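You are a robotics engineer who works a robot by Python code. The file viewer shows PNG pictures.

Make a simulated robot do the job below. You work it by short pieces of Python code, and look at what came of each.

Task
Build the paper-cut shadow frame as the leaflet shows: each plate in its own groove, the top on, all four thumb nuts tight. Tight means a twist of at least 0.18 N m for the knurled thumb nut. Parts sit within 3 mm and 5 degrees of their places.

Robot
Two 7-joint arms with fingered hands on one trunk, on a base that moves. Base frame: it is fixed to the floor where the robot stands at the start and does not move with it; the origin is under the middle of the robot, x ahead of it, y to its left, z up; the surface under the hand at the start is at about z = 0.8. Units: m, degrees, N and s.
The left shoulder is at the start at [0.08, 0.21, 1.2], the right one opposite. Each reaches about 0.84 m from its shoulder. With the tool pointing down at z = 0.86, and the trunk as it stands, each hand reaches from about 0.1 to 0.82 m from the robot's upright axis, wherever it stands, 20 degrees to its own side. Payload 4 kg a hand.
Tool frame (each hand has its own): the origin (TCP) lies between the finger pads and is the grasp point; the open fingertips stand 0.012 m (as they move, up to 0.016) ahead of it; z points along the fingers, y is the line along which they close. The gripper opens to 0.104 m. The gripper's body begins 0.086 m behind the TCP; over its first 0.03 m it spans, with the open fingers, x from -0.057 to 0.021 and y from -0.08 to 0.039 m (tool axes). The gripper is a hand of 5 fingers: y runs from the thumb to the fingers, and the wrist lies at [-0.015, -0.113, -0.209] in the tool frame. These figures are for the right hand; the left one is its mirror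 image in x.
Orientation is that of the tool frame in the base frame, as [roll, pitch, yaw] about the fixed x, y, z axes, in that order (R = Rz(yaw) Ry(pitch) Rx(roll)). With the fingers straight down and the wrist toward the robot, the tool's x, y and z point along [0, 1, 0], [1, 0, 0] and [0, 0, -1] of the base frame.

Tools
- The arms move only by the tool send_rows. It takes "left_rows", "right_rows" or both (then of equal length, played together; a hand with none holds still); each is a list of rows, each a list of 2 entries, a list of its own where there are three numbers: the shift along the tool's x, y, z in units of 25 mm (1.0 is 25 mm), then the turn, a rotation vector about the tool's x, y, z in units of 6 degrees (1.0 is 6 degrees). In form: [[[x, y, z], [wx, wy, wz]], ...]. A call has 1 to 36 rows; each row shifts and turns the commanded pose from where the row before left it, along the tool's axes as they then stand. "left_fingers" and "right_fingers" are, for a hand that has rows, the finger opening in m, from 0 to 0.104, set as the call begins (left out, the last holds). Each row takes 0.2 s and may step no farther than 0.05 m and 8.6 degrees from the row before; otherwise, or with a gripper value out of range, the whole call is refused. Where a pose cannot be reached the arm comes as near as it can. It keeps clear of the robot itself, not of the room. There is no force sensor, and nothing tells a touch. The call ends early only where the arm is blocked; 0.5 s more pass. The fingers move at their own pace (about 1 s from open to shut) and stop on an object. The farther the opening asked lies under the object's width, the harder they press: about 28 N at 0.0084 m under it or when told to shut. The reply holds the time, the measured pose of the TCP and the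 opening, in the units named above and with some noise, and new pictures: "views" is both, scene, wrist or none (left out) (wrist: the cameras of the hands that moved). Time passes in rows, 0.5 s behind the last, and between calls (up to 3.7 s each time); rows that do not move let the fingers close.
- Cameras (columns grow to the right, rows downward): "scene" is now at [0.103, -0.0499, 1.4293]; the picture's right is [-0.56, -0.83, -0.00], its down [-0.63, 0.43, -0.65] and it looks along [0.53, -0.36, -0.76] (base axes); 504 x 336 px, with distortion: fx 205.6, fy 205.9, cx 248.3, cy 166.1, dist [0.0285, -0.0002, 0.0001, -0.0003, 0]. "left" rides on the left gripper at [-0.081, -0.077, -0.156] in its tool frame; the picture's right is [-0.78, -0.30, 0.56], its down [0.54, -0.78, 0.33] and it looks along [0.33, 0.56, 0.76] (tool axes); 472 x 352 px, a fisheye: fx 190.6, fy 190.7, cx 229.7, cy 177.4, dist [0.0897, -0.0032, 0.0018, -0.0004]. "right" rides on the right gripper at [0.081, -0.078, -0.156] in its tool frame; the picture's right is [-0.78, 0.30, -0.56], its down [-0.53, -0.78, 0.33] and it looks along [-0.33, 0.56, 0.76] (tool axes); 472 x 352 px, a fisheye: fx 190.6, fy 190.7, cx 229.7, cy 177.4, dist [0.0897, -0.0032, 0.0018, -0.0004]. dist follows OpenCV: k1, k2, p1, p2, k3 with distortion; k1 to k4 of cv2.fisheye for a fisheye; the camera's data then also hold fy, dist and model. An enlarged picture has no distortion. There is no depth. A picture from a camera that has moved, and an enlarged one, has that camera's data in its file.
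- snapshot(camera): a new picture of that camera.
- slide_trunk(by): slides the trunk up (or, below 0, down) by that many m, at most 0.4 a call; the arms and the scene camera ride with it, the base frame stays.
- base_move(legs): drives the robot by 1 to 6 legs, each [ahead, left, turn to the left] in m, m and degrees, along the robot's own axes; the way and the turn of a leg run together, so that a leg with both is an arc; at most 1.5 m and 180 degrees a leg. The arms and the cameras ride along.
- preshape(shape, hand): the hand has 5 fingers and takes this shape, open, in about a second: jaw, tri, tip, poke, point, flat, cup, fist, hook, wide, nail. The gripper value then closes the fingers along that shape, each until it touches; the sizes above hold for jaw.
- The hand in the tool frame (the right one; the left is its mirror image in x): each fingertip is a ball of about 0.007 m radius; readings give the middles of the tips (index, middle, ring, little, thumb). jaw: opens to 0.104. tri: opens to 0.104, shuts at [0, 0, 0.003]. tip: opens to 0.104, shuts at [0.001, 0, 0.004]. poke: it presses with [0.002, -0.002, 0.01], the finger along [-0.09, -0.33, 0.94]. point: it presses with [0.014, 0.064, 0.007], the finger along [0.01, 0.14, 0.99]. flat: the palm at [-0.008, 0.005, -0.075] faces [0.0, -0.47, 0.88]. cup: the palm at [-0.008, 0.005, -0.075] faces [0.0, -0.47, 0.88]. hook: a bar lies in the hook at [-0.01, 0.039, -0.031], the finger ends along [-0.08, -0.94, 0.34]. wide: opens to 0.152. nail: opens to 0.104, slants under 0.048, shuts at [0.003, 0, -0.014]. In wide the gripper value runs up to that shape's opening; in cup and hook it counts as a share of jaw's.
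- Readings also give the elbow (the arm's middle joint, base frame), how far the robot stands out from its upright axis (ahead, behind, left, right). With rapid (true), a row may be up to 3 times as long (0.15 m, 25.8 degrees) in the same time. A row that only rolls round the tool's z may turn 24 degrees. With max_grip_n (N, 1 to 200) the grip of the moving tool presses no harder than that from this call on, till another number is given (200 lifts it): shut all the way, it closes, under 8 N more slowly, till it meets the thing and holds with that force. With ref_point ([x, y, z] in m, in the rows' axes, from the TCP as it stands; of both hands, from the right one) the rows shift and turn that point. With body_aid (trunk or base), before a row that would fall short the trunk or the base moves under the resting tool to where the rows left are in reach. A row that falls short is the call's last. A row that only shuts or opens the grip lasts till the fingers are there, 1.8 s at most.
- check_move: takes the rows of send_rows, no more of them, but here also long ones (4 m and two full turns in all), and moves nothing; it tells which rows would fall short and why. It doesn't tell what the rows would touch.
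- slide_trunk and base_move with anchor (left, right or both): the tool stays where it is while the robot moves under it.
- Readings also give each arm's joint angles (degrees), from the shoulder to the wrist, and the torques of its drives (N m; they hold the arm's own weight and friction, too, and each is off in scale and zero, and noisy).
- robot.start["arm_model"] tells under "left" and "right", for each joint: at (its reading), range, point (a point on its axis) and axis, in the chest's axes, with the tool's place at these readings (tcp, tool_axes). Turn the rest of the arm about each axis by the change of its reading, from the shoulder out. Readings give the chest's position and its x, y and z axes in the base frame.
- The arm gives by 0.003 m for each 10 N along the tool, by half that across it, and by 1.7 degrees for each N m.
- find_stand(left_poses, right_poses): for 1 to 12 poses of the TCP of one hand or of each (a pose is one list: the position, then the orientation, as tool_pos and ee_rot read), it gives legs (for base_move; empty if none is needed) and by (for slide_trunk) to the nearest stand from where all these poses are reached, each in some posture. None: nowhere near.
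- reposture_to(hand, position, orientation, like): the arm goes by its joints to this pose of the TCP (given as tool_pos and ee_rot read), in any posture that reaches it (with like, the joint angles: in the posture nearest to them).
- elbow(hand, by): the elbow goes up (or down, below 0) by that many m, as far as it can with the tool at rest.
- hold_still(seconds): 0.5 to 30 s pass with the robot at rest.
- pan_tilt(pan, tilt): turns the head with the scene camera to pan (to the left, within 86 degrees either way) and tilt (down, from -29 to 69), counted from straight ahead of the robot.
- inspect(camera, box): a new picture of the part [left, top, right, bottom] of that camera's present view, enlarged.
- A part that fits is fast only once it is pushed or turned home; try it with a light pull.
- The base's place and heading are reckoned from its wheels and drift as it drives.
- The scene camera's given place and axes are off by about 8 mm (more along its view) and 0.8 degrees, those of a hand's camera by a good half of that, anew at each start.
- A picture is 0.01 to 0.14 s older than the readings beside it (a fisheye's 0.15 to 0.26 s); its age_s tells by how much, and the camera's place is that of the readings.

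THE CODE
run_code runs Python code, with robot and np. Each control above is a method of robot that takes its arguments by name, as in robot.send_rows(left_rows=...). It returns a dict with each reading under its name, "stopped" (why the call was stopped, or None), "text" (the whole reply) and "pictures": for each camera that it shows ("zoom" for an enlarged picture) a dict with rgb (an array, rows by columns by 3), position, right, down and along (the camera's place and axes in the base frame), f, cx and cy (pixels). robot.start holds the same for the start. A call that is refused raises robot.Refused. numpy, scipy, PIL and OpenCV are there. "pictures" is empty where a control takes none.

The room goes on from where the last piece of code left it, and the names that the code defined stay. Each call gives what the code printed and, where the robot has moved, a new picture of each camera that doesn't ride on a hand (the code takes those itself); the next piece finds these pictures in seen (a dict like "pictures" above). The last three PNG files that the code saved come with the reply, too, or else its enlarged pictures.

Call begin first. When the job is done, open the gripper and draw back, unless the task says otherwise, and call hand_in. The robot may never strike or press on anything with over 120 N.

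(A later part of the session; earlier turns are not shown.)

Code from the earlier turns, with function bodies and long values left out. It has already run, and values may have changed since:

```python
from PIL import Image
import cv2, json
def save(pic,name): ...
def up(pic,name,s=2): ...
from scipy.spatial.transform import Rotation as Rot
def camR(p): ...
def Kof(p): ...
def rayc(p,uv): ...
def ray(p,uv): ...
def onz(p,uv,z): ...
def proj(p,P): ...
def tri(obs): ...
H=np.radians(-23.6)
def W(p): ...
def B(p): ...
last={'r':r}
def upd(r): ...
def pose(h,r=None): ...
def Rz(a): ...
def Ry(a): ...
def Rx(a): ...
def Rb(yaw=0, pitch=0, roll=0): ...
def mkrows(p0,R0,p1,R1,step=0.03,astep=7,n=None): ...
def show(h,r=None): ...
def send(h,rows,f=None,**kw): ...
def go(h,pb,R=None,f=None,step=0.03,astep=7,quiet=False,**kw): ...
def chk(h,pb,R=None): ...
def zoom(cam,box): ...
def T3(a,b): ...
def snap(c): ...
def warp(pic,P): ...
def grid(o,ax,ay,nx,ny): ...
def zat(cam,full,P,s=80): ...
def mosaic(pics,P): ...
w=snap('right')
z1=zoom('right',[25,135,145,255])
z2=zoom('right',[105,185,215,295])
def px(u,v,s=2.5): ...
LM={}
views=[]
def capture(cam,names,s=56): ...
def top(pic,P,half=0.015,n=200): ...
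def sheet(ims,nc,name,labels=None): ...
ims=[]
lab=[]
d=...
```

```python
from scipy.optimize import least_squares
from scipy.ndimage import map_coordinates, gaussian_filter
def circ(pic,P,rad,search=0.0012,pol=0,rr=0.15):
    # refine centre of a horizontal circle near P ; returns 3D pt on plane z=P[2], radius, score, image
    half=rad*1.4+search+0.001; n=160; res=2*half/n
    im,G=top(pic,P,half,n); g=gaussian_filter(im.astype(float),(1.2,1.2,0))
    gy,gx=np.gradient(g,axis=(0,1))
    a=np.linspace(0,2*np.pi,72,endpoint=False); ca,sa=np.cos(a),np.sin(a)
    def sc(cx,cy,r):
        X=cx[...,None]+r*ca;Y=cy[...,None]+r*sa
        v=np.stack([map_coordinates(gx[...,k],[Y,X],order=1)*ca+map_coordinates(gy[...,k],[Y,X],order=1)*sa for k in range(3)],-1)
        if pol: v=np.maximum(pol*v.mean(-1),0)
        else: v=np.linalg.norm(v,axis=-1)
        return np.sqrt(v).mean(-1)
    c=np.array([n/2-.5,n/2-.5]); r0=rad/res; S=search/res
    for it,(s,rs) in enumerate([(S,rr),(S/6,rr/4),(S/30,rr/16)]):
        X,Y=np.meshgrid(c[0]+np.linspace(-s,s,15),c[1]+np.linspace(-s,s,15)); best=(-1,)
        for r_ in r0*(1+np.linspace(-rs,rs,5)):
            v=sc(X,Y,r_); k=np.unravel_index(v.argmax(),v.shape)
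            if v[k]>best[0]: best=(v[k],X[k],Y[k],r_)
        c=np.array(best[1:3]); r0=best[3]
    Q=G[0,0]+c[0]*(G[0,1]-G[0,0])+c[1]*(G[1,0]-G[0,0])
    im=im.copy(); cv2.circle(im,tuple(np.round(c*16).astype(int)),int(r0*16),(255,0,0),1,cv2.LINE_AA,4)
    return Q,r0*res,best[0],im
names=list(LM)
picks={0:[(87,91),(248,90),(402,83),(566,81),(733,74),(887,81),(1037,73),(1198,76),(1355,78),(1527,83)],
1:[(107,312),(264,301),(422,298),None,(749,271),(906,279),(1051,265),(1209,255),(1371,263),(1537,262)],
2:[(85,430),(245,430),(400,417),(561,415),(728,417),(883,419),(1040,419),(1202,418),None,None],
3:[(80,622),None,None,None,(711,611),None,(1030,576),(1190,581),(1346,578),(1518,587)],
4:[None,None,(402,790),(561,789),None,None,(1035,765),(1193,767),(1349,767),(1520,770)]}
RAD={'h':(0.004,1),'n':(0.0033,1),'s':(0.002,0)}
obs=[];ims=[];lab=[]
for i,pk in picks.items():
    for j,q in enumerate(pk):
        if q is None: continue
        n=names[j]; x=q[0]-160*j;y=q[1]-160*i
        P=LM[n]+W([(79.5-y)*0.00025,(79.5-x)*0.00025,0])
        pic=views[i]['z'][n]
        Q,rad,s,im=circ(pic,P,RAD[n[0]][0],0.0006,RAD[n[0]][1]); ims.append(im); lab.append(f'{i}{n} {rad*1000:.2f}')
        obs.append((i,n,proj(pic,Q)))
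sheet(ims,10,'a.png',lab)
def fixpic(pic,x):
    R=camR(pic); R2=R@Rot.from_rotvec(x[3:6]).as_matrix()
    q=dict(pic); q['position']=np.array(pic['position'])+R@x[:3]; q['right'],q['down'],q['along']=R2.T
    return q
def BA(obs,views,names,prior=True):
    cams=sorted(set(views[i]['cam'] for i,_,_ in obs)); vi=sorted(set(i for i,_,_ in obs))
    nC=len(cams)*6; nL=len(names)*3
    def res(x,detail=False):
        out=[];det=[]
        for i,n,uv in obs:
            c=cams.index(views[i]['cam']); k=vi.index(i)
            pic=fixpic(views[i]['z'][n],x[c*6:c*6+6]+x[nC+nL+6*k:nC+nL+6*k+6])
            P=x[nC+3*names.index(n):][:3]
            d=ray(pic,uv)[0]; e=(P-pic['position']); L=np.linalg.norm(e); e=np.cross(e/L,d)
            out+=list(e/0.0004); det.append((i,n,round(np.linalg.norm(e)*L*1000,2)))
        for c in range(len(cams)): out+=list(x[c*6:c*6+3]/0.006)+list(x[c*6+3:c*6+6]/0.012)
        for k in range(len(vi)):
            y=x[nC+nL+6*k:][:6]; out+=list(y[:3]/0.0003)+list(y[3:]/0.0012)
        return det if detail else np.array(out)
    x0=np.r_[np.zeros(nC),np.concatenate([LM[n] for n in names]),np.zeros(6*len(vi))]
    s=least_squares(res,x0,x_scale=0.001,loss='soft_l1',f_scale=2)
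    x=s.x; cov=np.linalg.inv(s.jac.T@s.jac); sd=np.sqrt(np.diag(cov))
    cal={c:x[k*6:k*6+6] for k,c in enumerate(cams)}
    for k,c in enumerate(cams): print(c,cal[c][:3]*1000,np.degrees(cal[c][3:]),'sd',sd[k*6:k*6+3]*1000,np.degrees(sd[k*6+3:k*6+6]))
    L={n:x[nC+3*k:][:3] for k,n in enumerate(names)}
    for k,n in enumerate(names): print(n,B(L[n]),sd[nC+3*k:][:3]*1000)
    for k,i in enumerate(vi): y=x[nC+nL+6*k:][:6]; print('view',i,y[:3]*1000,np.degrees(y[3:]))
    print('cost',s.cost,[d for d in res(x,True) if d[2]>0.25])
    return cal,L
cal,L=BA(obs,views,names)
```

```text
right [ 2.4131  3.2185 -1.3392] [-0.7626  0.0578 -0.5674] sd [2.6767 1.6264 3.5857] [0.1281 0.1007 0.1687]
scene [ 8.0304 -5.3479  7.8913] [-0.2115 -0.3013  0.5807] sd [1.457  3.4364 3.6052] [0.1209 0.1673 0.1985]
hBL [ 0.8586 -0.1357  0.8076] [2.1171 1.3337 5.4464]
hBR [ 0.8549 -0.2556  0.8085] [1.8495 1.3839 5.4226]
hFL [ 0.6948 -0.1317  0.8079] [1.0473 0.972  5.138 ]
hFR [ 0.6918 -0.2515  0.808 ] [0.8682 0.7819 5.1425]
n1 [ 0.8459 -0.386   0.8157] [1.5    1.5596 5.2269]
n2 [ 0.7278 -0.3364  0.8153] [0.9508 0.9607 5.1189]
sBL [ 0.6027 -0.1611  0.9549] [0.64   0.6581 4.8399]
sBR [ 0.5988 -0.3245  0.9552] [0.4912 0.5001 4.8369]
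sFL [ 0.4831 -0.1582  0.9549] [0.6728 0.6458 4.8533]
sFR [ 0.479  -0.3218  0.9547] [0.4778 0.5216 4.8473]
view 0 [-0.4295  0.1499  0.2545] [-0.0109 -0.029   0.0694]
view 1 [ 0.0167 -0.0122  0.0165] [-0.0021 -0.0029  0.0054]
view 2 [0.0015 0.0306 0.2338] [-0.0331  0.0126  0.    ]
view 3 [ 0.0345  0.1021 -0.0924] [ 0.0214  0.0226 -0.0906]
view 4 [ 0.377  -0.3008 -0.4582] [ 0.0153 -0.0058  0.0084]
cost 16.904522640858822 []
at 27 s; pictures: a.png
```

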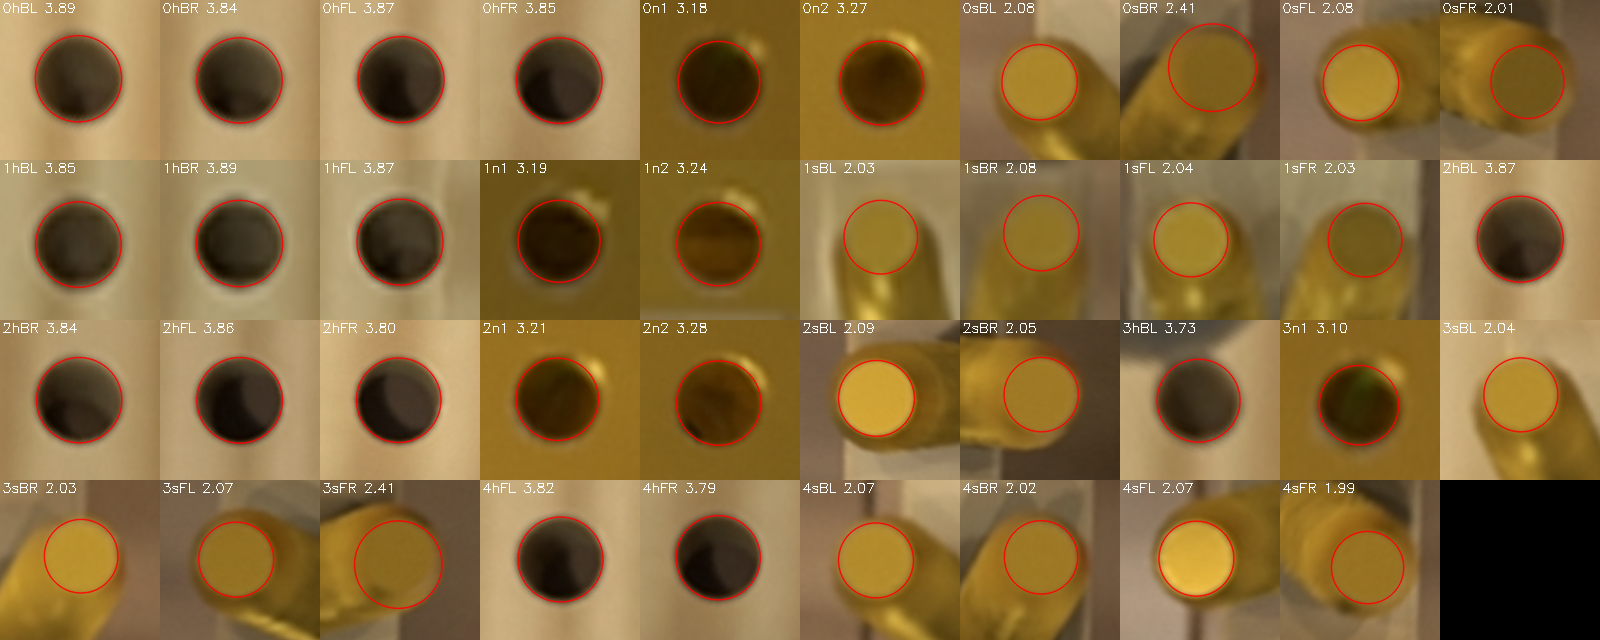

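```python
LM.update(L)
RAD={'h':(0.00384,1),'n':(0.0032,1),'s':(0.00204,0)}
def cp(pic,cam): return fixpic(pic,cal[cam])
def autodet(i,search=0.003,ims=None,lab=None):
    out=[]
    for n,pic in views[i]['z'].items():
        q=cp(pic,views[i]['cam']) if views[i]['cam'] in cal else pic
        Q,rad,s,im=circ(q,LM[n],RAD[n[0]][0],search,RAD[n[0]][1],0.03)
        Q,rad,s,im=circ(q,Q,RAD[n[0]][0],0.0004,RAD[n[0]][1],0.03)
        if ims is not None: ims.append(im); lab.append(f'{i}{n} {s:.1f}')
        out.append((i,n,proj(q,Q)))
    return out
for pb,R in [([0.60,-0.28,1.06],Rb(20,-25)),([0.66,-0.30,1.08],Rb(10,30)),([0.60,-0.27,1.07],Rb(10,0,30)),([0.60,-0.33,1.08],Rb(0,10,-25))]:
    go('right',pb,R); upd(robot.hold_still(seconds=0.5)); capture('right',LM)
ims=[];lab=[];new=[]
for i in range(5,len(views)): new+=autodet(i,0.004,ims,lab)
sheet(ims,10,'a.png',lab)
```

```text
right t=29 bench [ 0.5983 -0.2803  1.0614] roll,pitch,yaw [ -0.6 -25.   19.6] w 0.1037 q [13.0, 84.7, -58.8, 68.6, 65.5, -106.1, 27.7] elb [ 0.427 -0.512  1.164] stop None
right t=32 bench [ 0.6579 -0.3031  1.0788] roll,pitch,yaw [ 0.2 29.8  9.9] w 0.1037 q [34.7, 65.5, -68.8, 106.7, 19.4, -70.7, 49.6] elb [ 0.355 -0.598  1.069] stop None
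right t=34 bench [ 0.6003 -0.27    1.0718] roll,pitch,yaw [30.2  0.1 10.2] w 0.1037 q [33.6, 65.2, -53.2, 97.1, 62.3, -79.7, 46.2] elb [ 0.358 -0.589  1.065] stop None
right t=36 bench [ 0.5989 -0.3287  1.0794] roll,pitch,yaw [-24.9   9.9  -0.2] w 0.1037 q [19.3, 89.3, -79.2, 99.1, 37.1, -108.6, 59.1] elb [ 0.418 -0.544  1.198] stop None
at 37 s; pictures: scene, a.png
```

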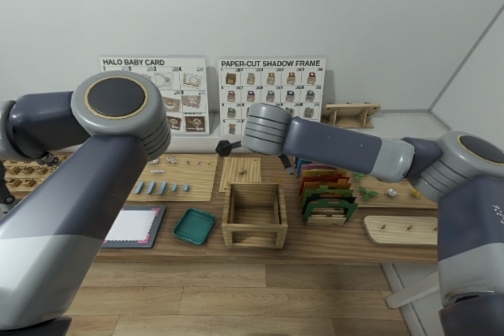

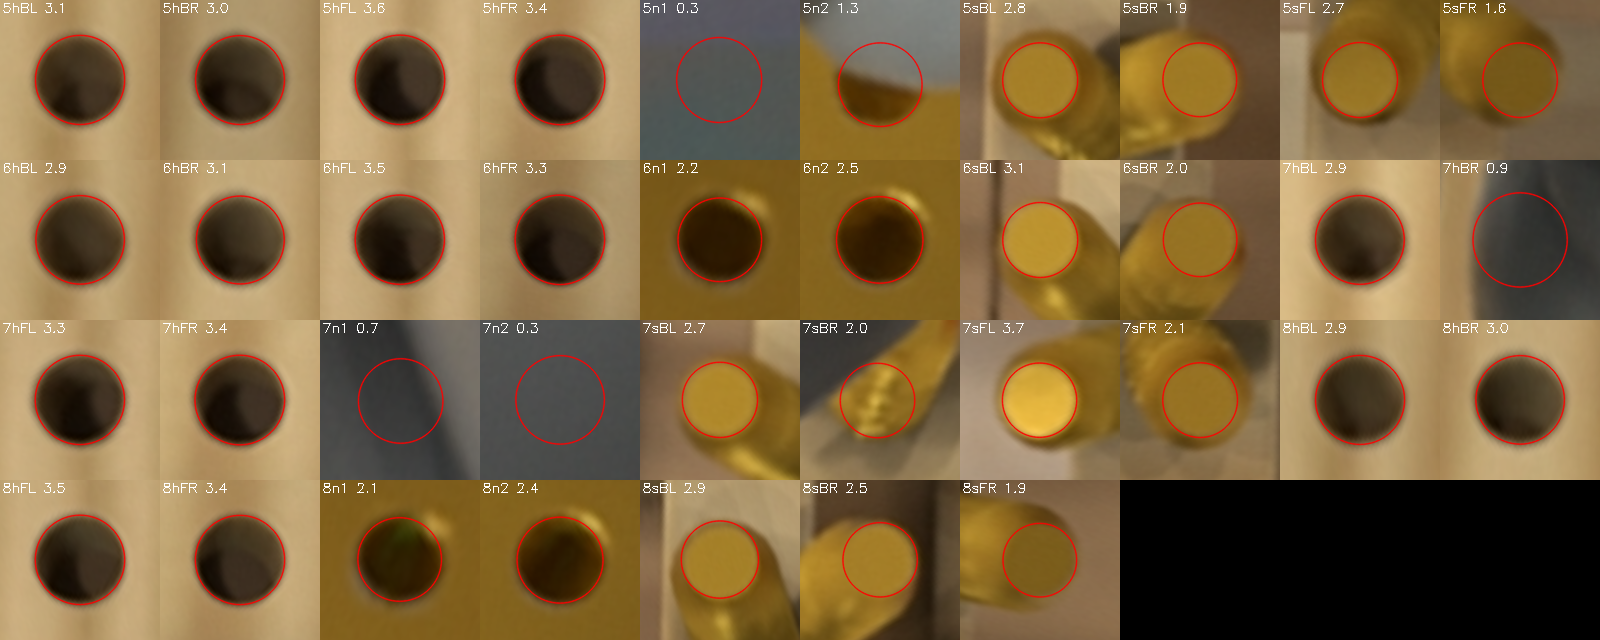

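```python
bad={(5,'n1'),(5,'n2'),(7,'hBR'),(7,'n1'),(7,'n2'),(7,'sBR'),(8,'sBR'),(0,'sBR'),(3,'sFR')}
obs=[o for o in obs+new if (o[0],o[1]) not in bad]
cal,L=BA(obs,views,names)
LM.update(L)
for a,b in [('sBL','sBR'),('sFL','sFR'),('sBL','sFL'),('sBR','sFR'),('hBL','hFL'),('hBR','hFR'),('hBL','hBR'),('hFL','hFR')]: print(a,b,np.linalg.norm(LM[a]-LM[b]))
```

```text
right [1.2401 3.6466 0.3258] [-0.8457  0.0661 -0.4507] sd [0.3503 0.3784 0.4797] [0.0657 0.0661 0.0719]
scene [ 6.9249 -4.5467  9.1294] [-0.2942 -0.2122  0.6926] sd [0.9383 0.9449 1.6941] [0.1052 0.1068 0.1229]
hBL [ 0.8586 -0.1361  0.8049] [1.5533 0.647  1.6995]
hBR [ 0.8551 -0.2559  0.8052] [1.3704 0.8137 1.723 ]
hFL [ 0.695  -0.1316  0.805 ] [0.8336 0.579  1.4067]
hFR [ 0.6917 -0.2515  0.8051] [0.6829 0.4988 1.3945]
n1 [ 0.8459 -0.3866  0.8122] [1.1483 1.1798 1.6222]
n2 [ 0.7275 -0.3365  0.8125] [0.7234 0.7265 1.4218]
sBL [ 0.6029 -0.1608  0.9523] [0.4519 0.453  0.711 ]
sBR [ 0.5986 -0.3245  0.9524] [0.3539 0.3994 0.7345]
sFL [ 0.4831 -0.1576  0.9525] [0.3863 0.5504 0.7583]
sFR [ 0.4788 -0.3213  0.9524] [0.4223 0.3556 0.7614]
view 0 [-0.757   0.0281  0.2534] [-0.058  -0.0393  0.0344]
view 1 [ 0.015  -0.0106  0.0182] [-0.0029 -0.0021  0.0062]
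view 2 [-0.0538  0.038   0.4798] [-0.0714 -0.014  -0.0239]
view 3 [-0.0342  0.0005 -0.1744] [ 0.0401  0.0037 -0.031 ]
view 4 [ 0.4619 -0.2388 -0.2824] [ 0.0364 -0.0102  0.0374]
view 5 [ 0.0271  0.1903 -0.2358] [-0.0546  0.0184 -0.0141]
view 6 [ 0.0892  0.0219 -0.2423] [0.058  0.0343 0.0028]
view 7 [-0.0186  0.5635 -0.0644] [-0.0014 -0.0093 -0.0847]
view 8 [ 0.0996 -0.6802  0.3846] [0.0358 0.0167 0.0714]
cost 24.76602810288143 []
sBL sBR 0.16373791906216525
sFL sFR 0.16380133107276518
sBL sFL 0.1198218668250665
sBR sFR 0.11984740160395498
hBL hFL 0.16367913237710965
hBR hFR 0.16347313200993674
hBL hBR 0.1198931064365378
hFL hFR 0.11993635258544187
at 37 s; pictures: none, as the robot has not moved
```

```python
def boxframe(L):
    c=np.mean([L[n] for n in ['sBL','sBR','sFL','sFR']],0)
    ey=(L['sBL']+L['sFL']-L['sBR']-L['sFR'])/2; ex=(L['sBL']+L['sBR']-L['sFL']-L['sFR'])/2
    a=np.arctan2(-ey[0],ey[1])*0.65+np.arctan2(ex[1],ex[0])*0.35
    return np.array([c[0],c[1],0]),np.degrees(a)
BC,BA_=boxframe(LM); print(B(BC),BA_-np.degrees(H))
def X(p): return BC+np.array(p,float)@Rz(BA_).T   # box->base
def Xi(p): return (np.array(p,float)-BC)@Rz(BA_)
def Xv(p): return np.array(p,float)@Rz(BA_).T
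def ortho(pics,o,ax,ay,nx,ny,F=None,Fv=None):
    F=F or X; Fv=Fv or Xv
    return mosaic(pics,grid(F(o),Fv(ax),Fv(ay),nx,ny))
def ticks(im,x0,dx,y0,dy,step=0.005,col=(255,255,0),lab=2):
    im=np.ascontiguousarray(im.copy());h,w_=im.shape[:2]
    a,b=sorted([x0,x0+dx*w_])
    for k in range(int(np.ceil(a/step)),int(b//step)+1):
        x=int(round((k*step-x0)/dx)); cv2.line(im,(x,0),(x,10 if k%lab==0 else 5),col,1)
        if k%lab==0: cv2.putText(im,'%g'%round(k*step*1000,1),(x-10,22),cv2.FONT_HERSHEY_SIMPLEX,.38,col,1)
    a,b=sorted([y0,y0+dy*h])
    for k in range(int(np.ceil(a/step)),int(b//step)+1):
        y=int(round((k*step-y0)/dy)); cv2.line(im,(0,y),(10 if k%lab==0 else 5,y),col,1)
        if k%lab==0: cv2.putText(im,'%g'%round(k*step*1000,1),(12,y+4),cv2.FONT_HERSHEY_SIMPLEX,.38,col,1)
    return im
# box top height by plane sweep around BL corner
for n,o in [('sBL',[0.075,0.092]),('sFL',[-0.05,0.092]),('sFR',[-0.05,-0.067])]:
    res=[]
    for z in np.arange(0.930,0.946,0.0005):
        I=[]
        for i in [0,2,3,4,5,6,7]:
            if n in views[i]['z']:
                g=cv2.cvtColor(ortho([cp(views[i]['z'][n],'right')],[o[0],o[1],z],[0,-.0002,0],[-.0002,0,0],125,125),cv2.COLOR_RGB2GRAY).astype(float)
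                g=gaussian_filter(g,1.5)-gaussian_filter(g,6); I.append(g/g.std())
        res.append((np.mean(I,0).var(),z))
    print(n,max(res))
go('right',[0.58,-0.322,1.03],Rb(0,-10)); upd(robot.hold_still(seconds=0.5))
wA=cp(snap('right'),'right')
zA=[cp(zat('right',wA,X([a,b,0.92]),64),'right') for b in [0.075,-0.075] for a in [-0.045,0,0.045]]
up(wA,'a.png',2)
```

```text
[ 0.5408 -0.241   0.    ] -1.5201398292321002
sBL (np.float64(0.555937066948098), np.float64(0.9354999999999994))
sFL (np.float64(0.4730222826579559), np.float64(0.9354999999999994))
sFR (np.float64(0.4761247209315205), np.float64(0.9359999999999994))
right t=38 bench [ 0.5783 -0.322   1.0292] roll,pitch,yaw [-0.1 -9.7  0.1] w 0.1037 q [28.8, 76.5, -66.2, 95.8, 53.5, -99.7, 54.3] elb [ 0.39  -0.586  1.127] stop None
at 39 s; pictures: scene, a.png
```

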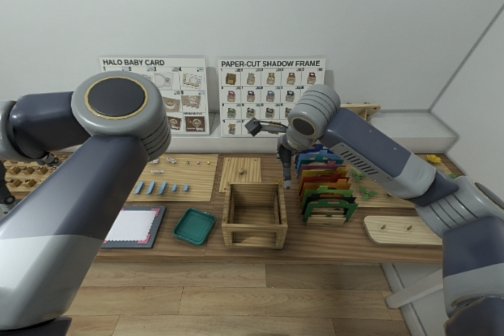

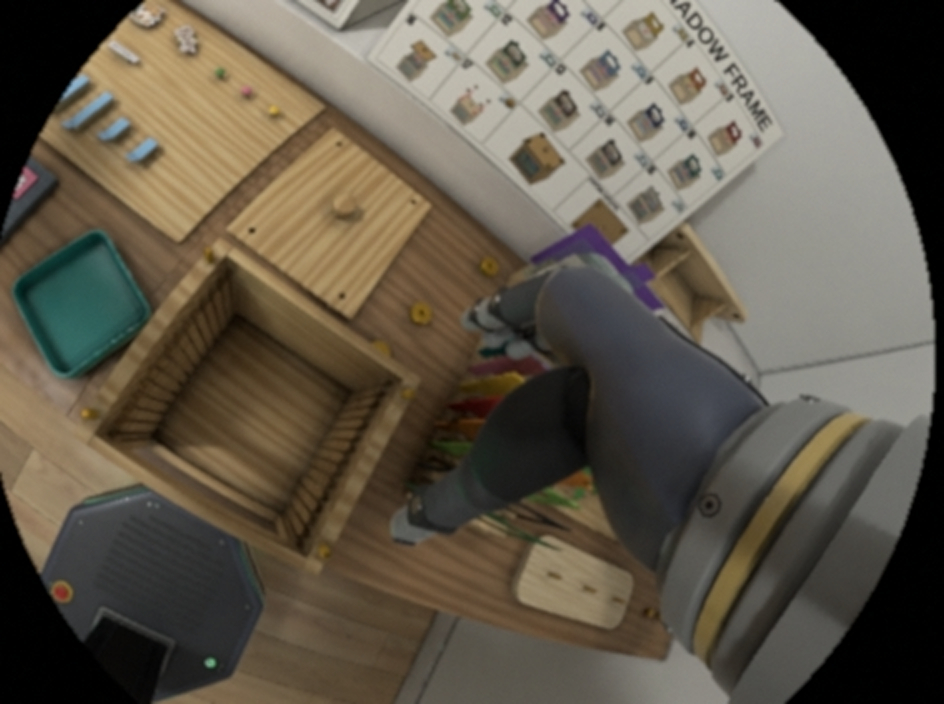

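```python
ZT=0.9356
im=ortho([wA]+zA,[0.085,0.1,ZT],[0,-.00015,0],[-.00015,0,0],1333,1133)
im=mosaic(zA,grid(X([0.085,0.1,ZT]),Xv([0,-.00015,0]),Xv([-.00015,0,0]),1333,1133))
Image.fromarray(ticks(im,0.1,-.00015,0.085,-.00015)).save('a.png')
def gam(im,g=0.6): return (255*(im/255.)**g).astype(np.uint8)
i1=ortho(zA[:3],[-0.08,0.072,0.945],[.0001,0,0],[0,0,-.0001],1600,600)
i2=ortho(zA[3:],[-0.08,-0.072,0.945],[.0001,0,0],[0,0,-.0001],1600,600)
Image.fromarray(np.vstack([ticks(gam(i),-0.08,.0001,0.945,-.0001) for i in (i1,i2)])).save('b.png')
```

```text
at 39 s; pictures: a.png, b.png
```

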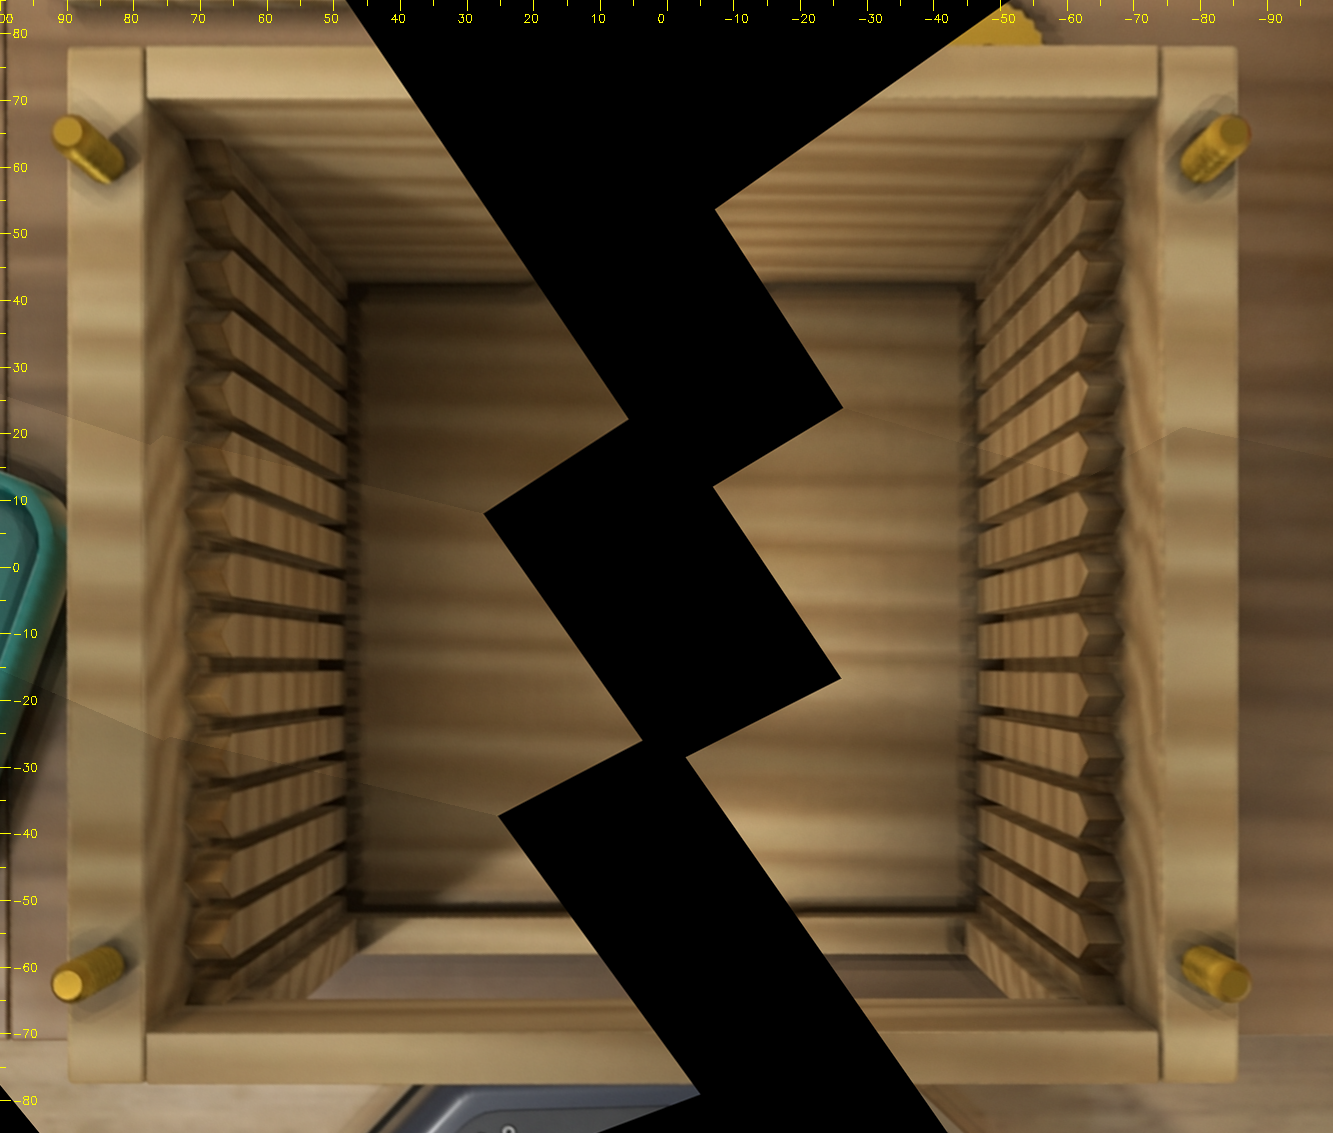

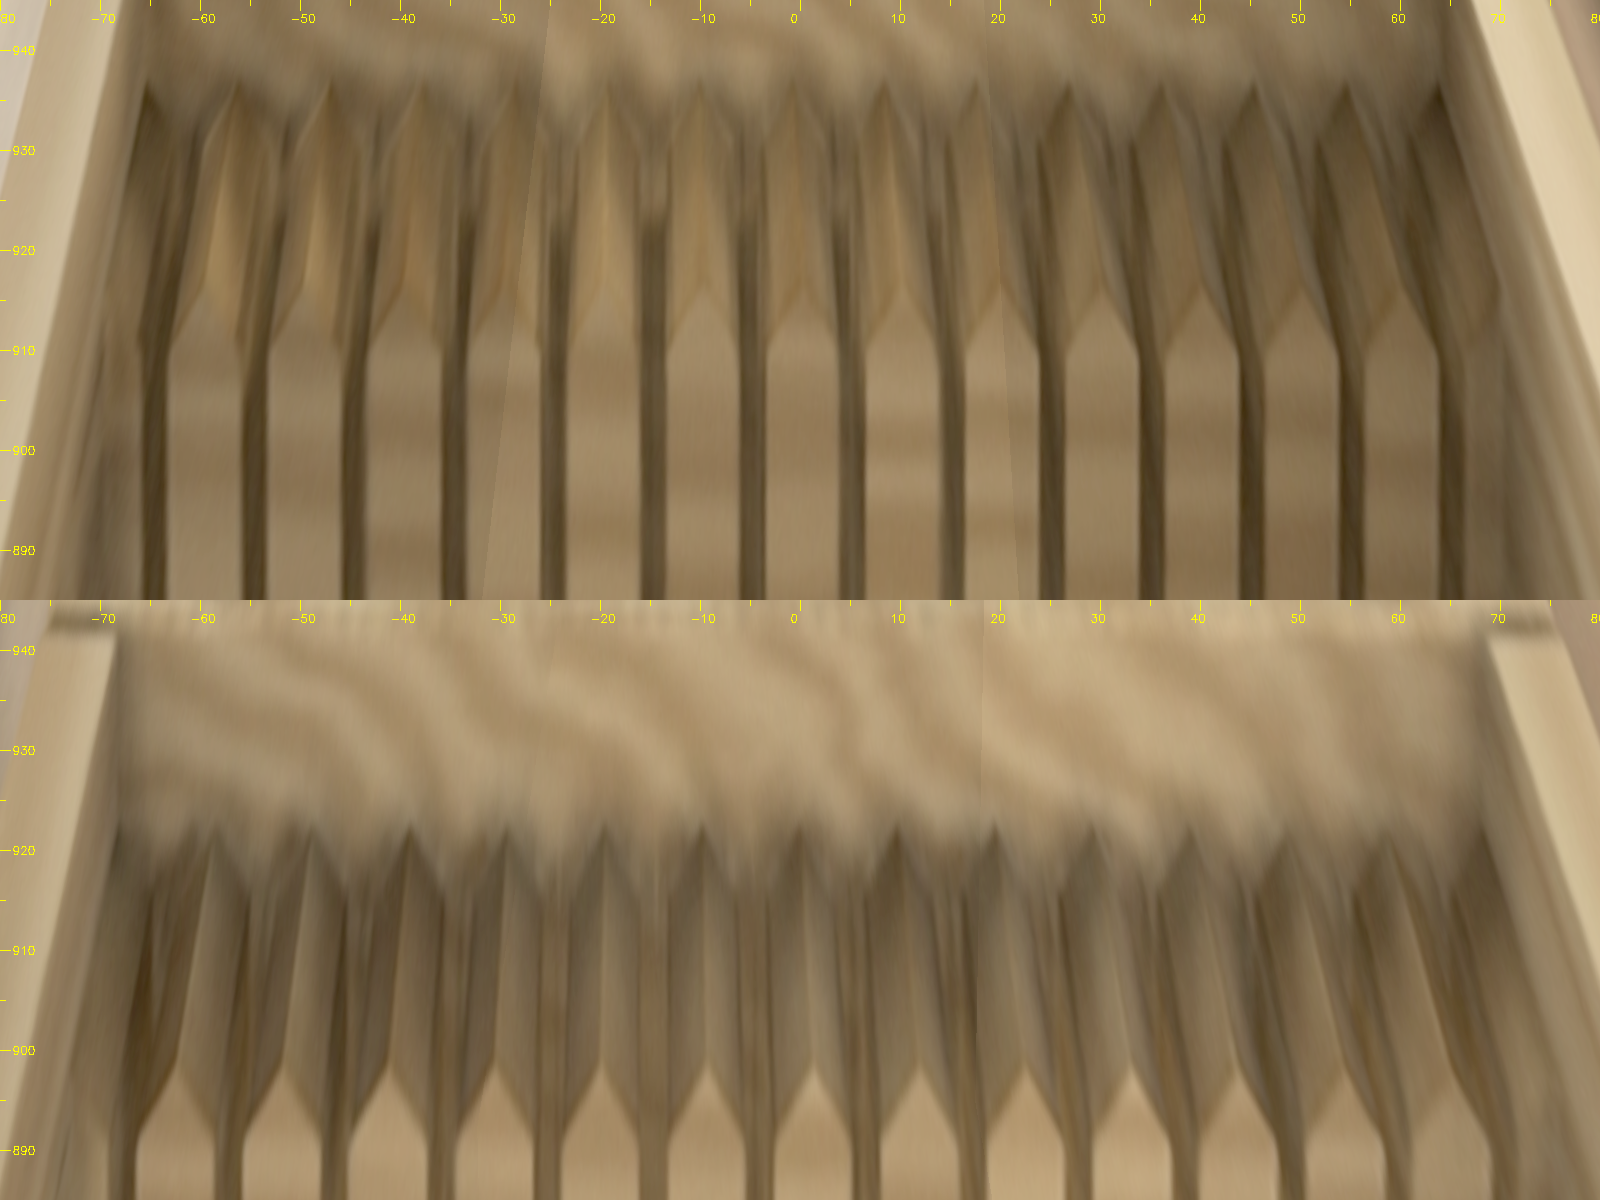

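```python
def studs_seen(cam='right',names=('sBL','sBR','sFL','sFR'),s=56,ims=None):
    full=cp(snap(cam),cam); out={}
    for n in names:
        q=cp(zat(cam,full,LM[n],s),cam)
        Q,rad,sc,im=circ(q,LM[n],0.00204,0.003,0,0.03); Q,rad,sc,im=circ(q,Q,0.00204,0.0004,0,0.03)
        if ims is not None: ims.append(im)
        out[n]=(q,Q)
    return out
for k in range(4):
    o=studs_seen(names=('sBL','sFL'))
    q=o['sBL'][0]
    print([np.round(B(o[n][1]-LM[n])[:2]*1000,2) for n in o],B(q['position']),q['along'],proj(q,o['sBL'][1]),q['cx'],q['cy'],q['f'])
    upd(robot.hold_still(seconds=0.7)); show('right'); print(last['r']['chest position'],last['r']['chest axes'][2],last['r']['robot x, y, heading'])
```

```text
[array([0.3 , 2.07]), array([0.39, 2.01])] [ 0.5264 -0.2428  1.1941] [ 0.2367 -0.4792 -0.8452] [255.4422 248.671 ] 1025.4 568.5 1018.5
right t=40 bench [ 0.5783 -0.3221  1.0294] roll,pitch,yaw [-0.2 -9.6  0.1] w 0.1037 q [28.7, 76.6, -66.3, 95.8, 53.4, -99.7, 54.3] elb [ 0.388 -0.585  1.127] stop None
[-0.0294, -0.2283, 1.2049] [0.0027, -0.0011, 1.0] [-0.0291, -0.222, -23.3]
[array([0.29, 2.03]), array([0.34, 2.  ])] [ 0.5264 -0.2428  1.1942] [ 0.2367 -0.4794 -0.8451] [255.8738 249.0894] 1026.0 568.5 1018.5
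right t=40 bench [ 0.5783 -0.3221  1.0294] roll,pitch,yaw [-0.2 -9.6  0.1] w 0.1037 q [28.7, 76.6, -66.3, 95.8, 53.4, -99.7, 54.3] elb [ 0.387 -0.584  1.127] stop None
[-0.0294, -0.2283, 1.2049] [0.0027, -0.0011, 1.0] [-0.0291, -0.222, -23.3]
[array([0.27, 1.99]), array([0.37, 1.96])] [ 0.5264 -0.2428  1.1941] [ 0.2367 -0.4793 -0.8451] [256.1211 248.9727] 1026.0 568.5 1018.5
right t=41 bench [ 0.5783 -0.3221  1.0294] roll,pitch,yaw [-0.2 -9.6  0.1] w 0.1037 q [28.7, 76.6, -66.3, 95.8, 53.4, -99.7, 54.3] elb [ 0.387 -0.584  1.127] stop None
[-0.0294, -0.2283, 1.2049] [0.0027, -0.0011, 1.0] [-0.0291, -0.222, -23.3]
[array([0.25, 2.01]), array([0.36, 1.97])] [ 0.5264 -0.2428  1.1941] [ 0.2367 -0.4793 -0.8451] [255.9637 248.9647] 1026.0 568.5 1018.5
right t=42 bench [ 0.5783 -0.3221  1.0294] roll,pitch,yaw [-0.2 -9.6  0.1] w 0.1037 q [28.7, 76.6, -66.3, 95.8, 53.4, -99.7, 54.3] elb [ 0.387 -0.584  1.127] stop None
[-0.0294, -0.2283, 1.2049] [0.0027, -0.0011, 1.0] [-0.0291, -0.222, -23.3]
at 42 s; pictures: scene, 181_zoom.png, 184_zoom.png, 185_zoom.png
```

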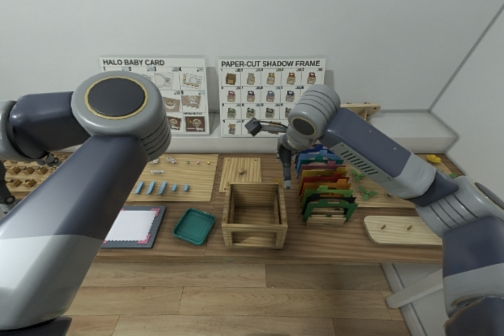

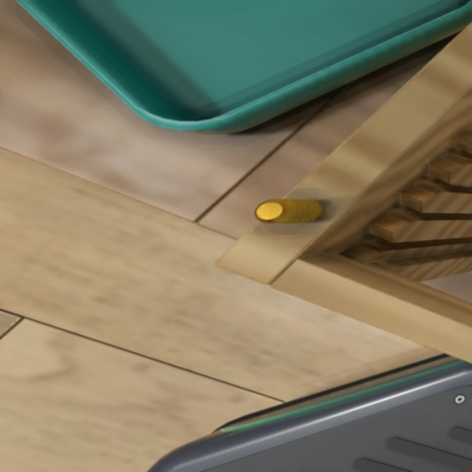

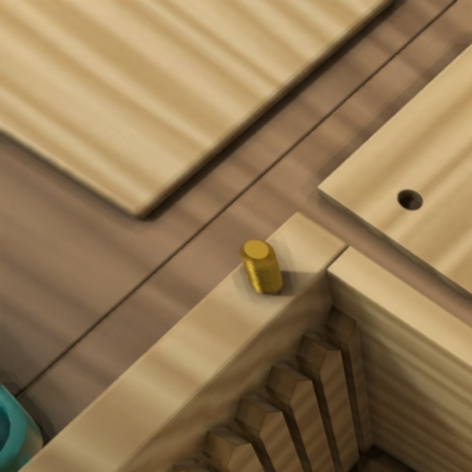

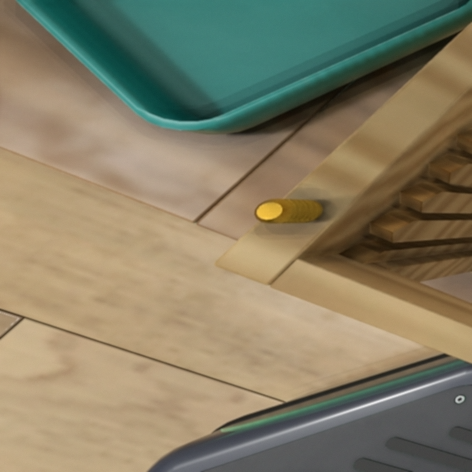

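```python
go('right',[0.60,-0.45,1.08],Rb(0,0),quiet=True)
go('right',[0.66,-0.58,1.04],Rb(0,0)); upd(robot.hold_still(seconds=0.5))
wR=cp(snap('right'),'right')
zR=[cp(zat('right',wR,W([a,b,0.93]),72),'right') for b in [-0.44,-0.5,-0.56] for a in [0.57,0.65,0.74,0.85]]
go('right',[0.80,-0.58,1.04],Rb(0,0)); upd(robot.hold_still(seconds=0.5))
wR2=cp(snap('right'),'right')
zR2=[cp(zat('right',wR2,W([a,b,0.93]),72),'right') for b in [-0.44,-0.5,-0.56] for a in [0.65,0.72,0.79,0.86]]
for nm,zz in [('a.png',zR),('b.png',zR2)]:
    im=ortho(zz,[0.91,-0.39,0.92],[0,-.00025,0],[-.00025,0,0],900,1500,W,W)
    Image.fromarray(ticks(im,-0.39,-.00025,0.91,-.00025,0.01)).save(nm)
```

```text
right t=46 bench [ 0.6586 -0.58    1.0343] roll,pitch,yaw [ 0.  -0.2  0.1] w 0.1037 q [56.0, 73.8, -59.4, 79.6, 57.9, -79.5, 12.6] elb [ 0.286 -0.678  1.11 ] stop None
right t=48 bench [ 0.8022 -0.5832  1.0443] roll,pitch,yaw [ 0.1 -0.  -0.2] w 0.1037 q [29.4, 86.7, -55.7, 29.5, 60.8, -66.0, -4.6] elb [ 0.392 -0.591  1.177] stop None
at 48 s; pictures: scene, a.png, b.png
```

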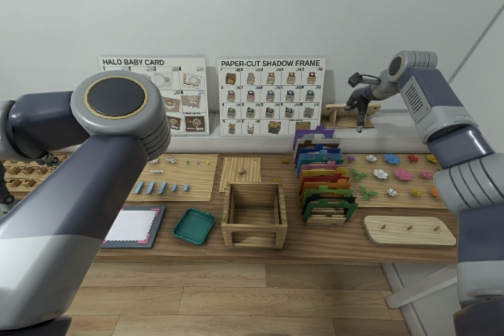

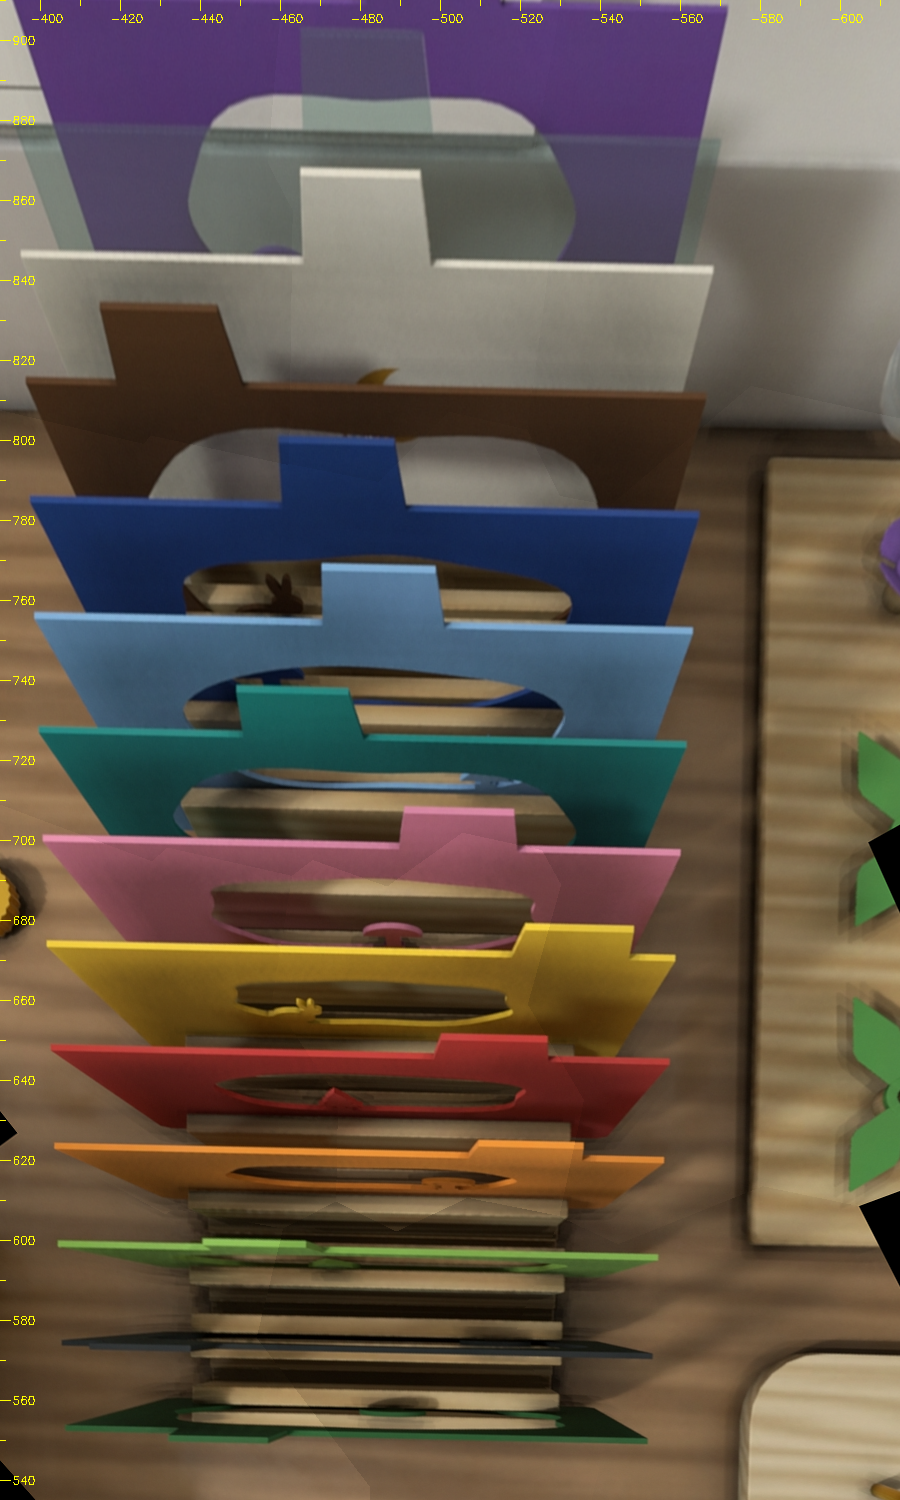

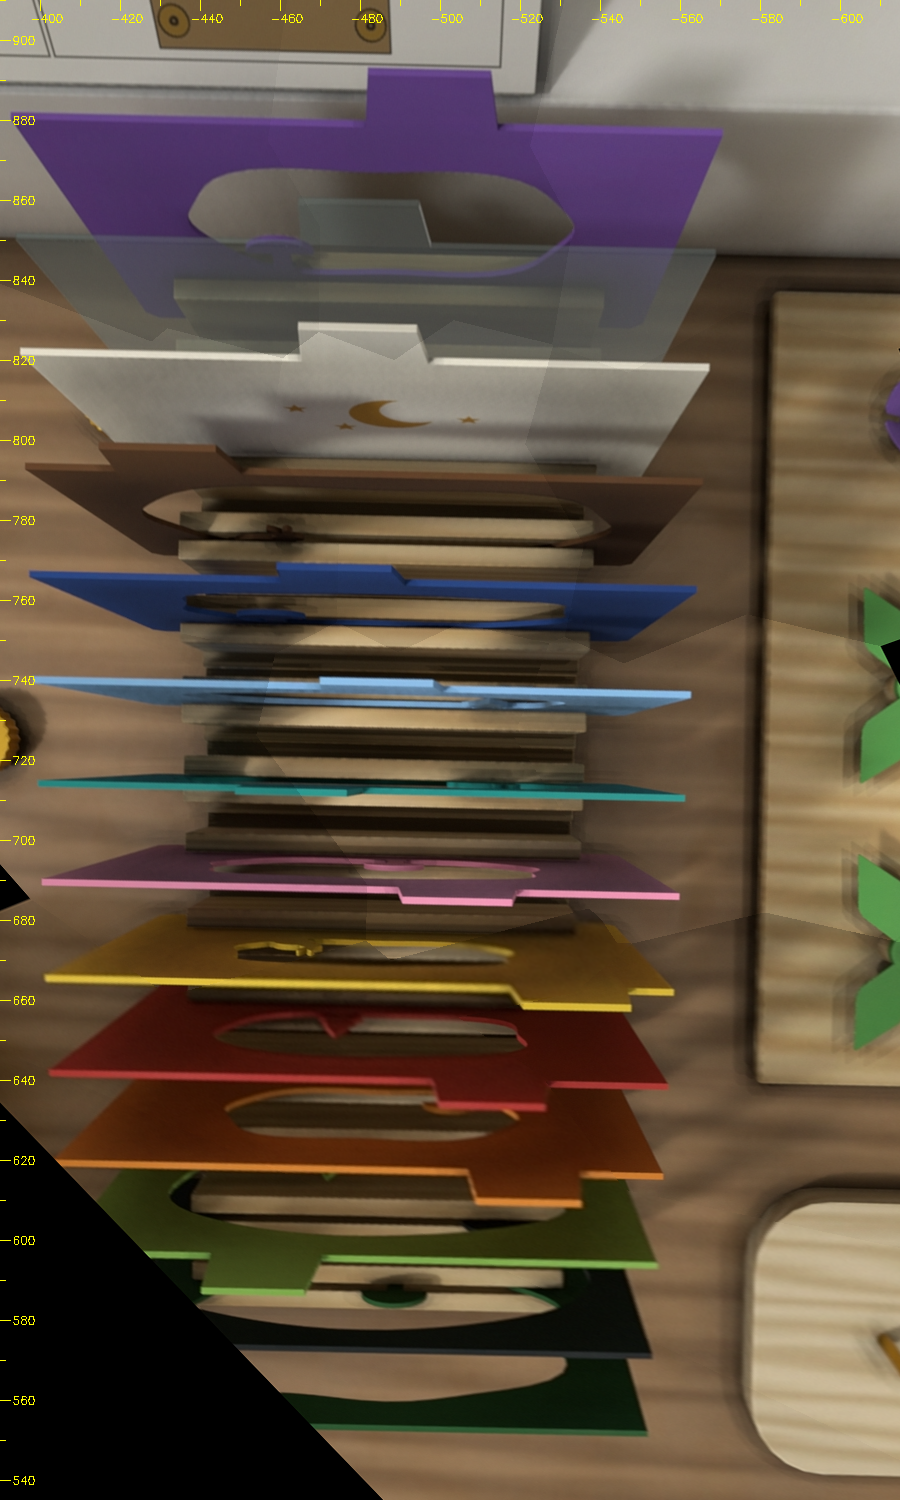

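```python
PA=dict(white=[(21,254),(713,269),(301,172),(420,174)],brown=[(27,381),(705,397),(101,304),(218,306)],navy=[(31,499),(698,515),(279,438),(395,440)],lblue=[(35,616),(692,631),(322,566),(436,568)],teal=[(40,730),(686,745),(237,688),(349,690)],pink=[(43,839),(681,853),(404,809),(515,811)],yellow=[(47,944),(675,958),(525,926),(633,928)],red=[(52,1048),(669,1062),(441,1036),(548,1038)],orange=[(55,1146),(664,1160),(479,1142),(584,1144)],lgreen=[(58,1244),(658,1257),(203,1242),(306,1244)],black=[None,(652,1355),None,None],dgreen=[None,(647,1441),None,None])
PB=dict(white=[(21,351),(709,367),(299,326),(417,328)],brown=[(26,466),(702,482),(100,447),(216,449)],navy=[(30,574),(696,590),(277,565),(391,567)],lblue=[(34,680),(691,695),(320,680),(433,682)],teal=[(39,783),(685,798),(236,791),(347,793)],pink=[(42,882),(679,896),(403,901),(512,903)],yellow=[(45,978),(674,992),(522,1005),(630,1008)],red=[(50,1072),(668,1086),(438,1105),(545,1107)],orange=[(56,1162),(663,1176),(476,1201),(581,1204)],lgreen=[None,(657,1265),(202,1290),(305,1292)],black=[None,(651,1355),None,None],dgreen=[None,(647,1433),None,None])
def tri2(pairs):
    A=np.zeros((3,3));b=np.zeros(3)
    for o,P in pairs:
        d=(P-o)/np.linalg.norm(P-o); M=np.eye(3)-np.outer(d,d); A+=M; b+=M@o
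    return np.linalg.solve(A,b)
o2=lambda q: W([0.91-.00025*q[1],-0.39-.00025*q[0],0.92])
PT={}
for n in PA:
    PT[n]=[None if a is None or b is None else B(tri2([(wR['position'],o2(a)),(wR2['position'],o2(b))])) for a,b in zip(PA[n],PB[n])]
    print(n,*[None if x is None else np.round(x*1000,1) for x in PT[n]])
print(B(wR['position']),B(wR2['position']))
```

```text
white [ 808.2 -410.6  958.7] [ 804.6 -558.6  959.1] [ 806.6 -473.   976.7] [ 806.2 -496.4  976.7]
brown [ 784.5 -410.2  954.8] [ 781.  -557.9  954.7] [ 783.4 -432.4  973.7] [ 783.  -455.9  973.7]
navy [ 761.4 -409.7  951.3] [ 757.9 -557.3  951.3] [ 760.4 -467.4  969. ] [ 760. -491.  969.]
lblue [ 738.2 -409.1  947.3] [ 734.8 -556.9  947.3] [ 737.  -475.7  965. ] [ 736.6 -499.4  965. ]
teal [ 714.9 -408.6  943.1] [ 711.4 -556.5  943.1] [ 713.6 -457.3  961.5] [ 713.2 -481.   961.5]
pink [ 691.7 -407.8  939.1] [ 688.4 -556.   939.1] [ 689.8 -492.6  957.8] [ 689.3 -516.3  957.8]
yellow [ 668.6 -407.2  935.4] [ 665.3 -555.5  935.4] [ 666.3 -518.7  953.3] [ 665.7 -542.4  953.6]
red [ 645.2 -406.8  931.1] [ 641.8 -554.9  931.1] [ 643.1 -500.3  949.7] [ 642.7 -524.1  949.7]
orange [ 622.3 -406.6  927.5] [ 618.9 -554.4  927.5] [ 620.2 -508.8  945.9] [ 619.7 -532.5  946.3]
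lgreen None [ 595.5 -553.7  923.9] [ 597.9 -445.6  941.5] [ 597.4 -469.3  941.5]
black None [ 571.3 -552.9  920. ] None None
dgreen None [ 549.3 -552.5  916. ] None None
[ 0.5793 -0.5017  1.19  ] [ 0.7215 -0.5051  1.1972]
at 48 s; pictures: none, as the robot has not moved
```

```python
go('right',[0.62,-0.40,1.15],Rb(30,0),quiet=True)
r=upd(robot.preshape(shape='tri',hand='right')); print(r['right_fingertips'])
r=go('right',[0.56,-0.22,1.22],Rb(90,0),f=0.01)
r=upd(robot.hold_still(seconds=1.0)); print(r['right_fingertips'],r['right_gripper_width'])
def sideview(name,cam='scene',h='right'):
    p0,R0=pose(h); full=cp(snap(cam),cam); z=cp(zat(cam,full,p0+R0@[0,0,-0.02],72),cam)
    im,_=warp(z,grid(p0+R0@[0,0.05,-0.07],R0@[0,-.000125,0],R0@[0,0,.000125],800,720))
    im=ticks(gam(im,0.7),0.05,-.000125,-0.07,.000125)
    if name: Image.fromarray(im).save(name)
    return im
i1=sideview(None)
r=upd(robot.send_rows(right_rows=[[[0,0,0],[0,0,0]]],right_fingers=0.0,max_grip_n=10)); print(r['right_fingertips'],r['right_gripper_width'])
i2=sideview(None); Image.fromarray(np.hstack([i1,i2])).save('a.png')
```

```text
[[0.0076, 0.0575, 0.0032], [-0.0083, 0.0592, 0.0045], [-0.0244, -0.0068, -0.0529], [-0.0376, -0.0091, -0.0573], [-0.0003, -0.0594, 0.0024]]
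right t=55 bench [ 0.564  -0.219   1.2188] roll,pitch,yaw [ 0.1  0.  89.9] w 0.0109 q [10.7, 97.5, -44.7, 59.5, 96.7, -103.0, -32.7] elb [ 0.433 -0.498  1.224] stop None
[[0.0092, 0.012, 0.0048], [-0.0082, 0.0123, 0.0041], [-0.0248, -0.0067, -0.0551], [-0.0359, -0.0075, -0.0626], [-0.0004, -0.0111, 0.0027]] 0.0109
[[0.0092, 0.0024, 0.0037], [-0.0086, 0.0037, 0.003], [-0.0238, -0.0066, -0.0565], [-0.0358, -0.0081, -0.064], [-0.0001, -0.0045, 0.0018]] 0.0002
at 57 s; pictures: scene, a.png
```

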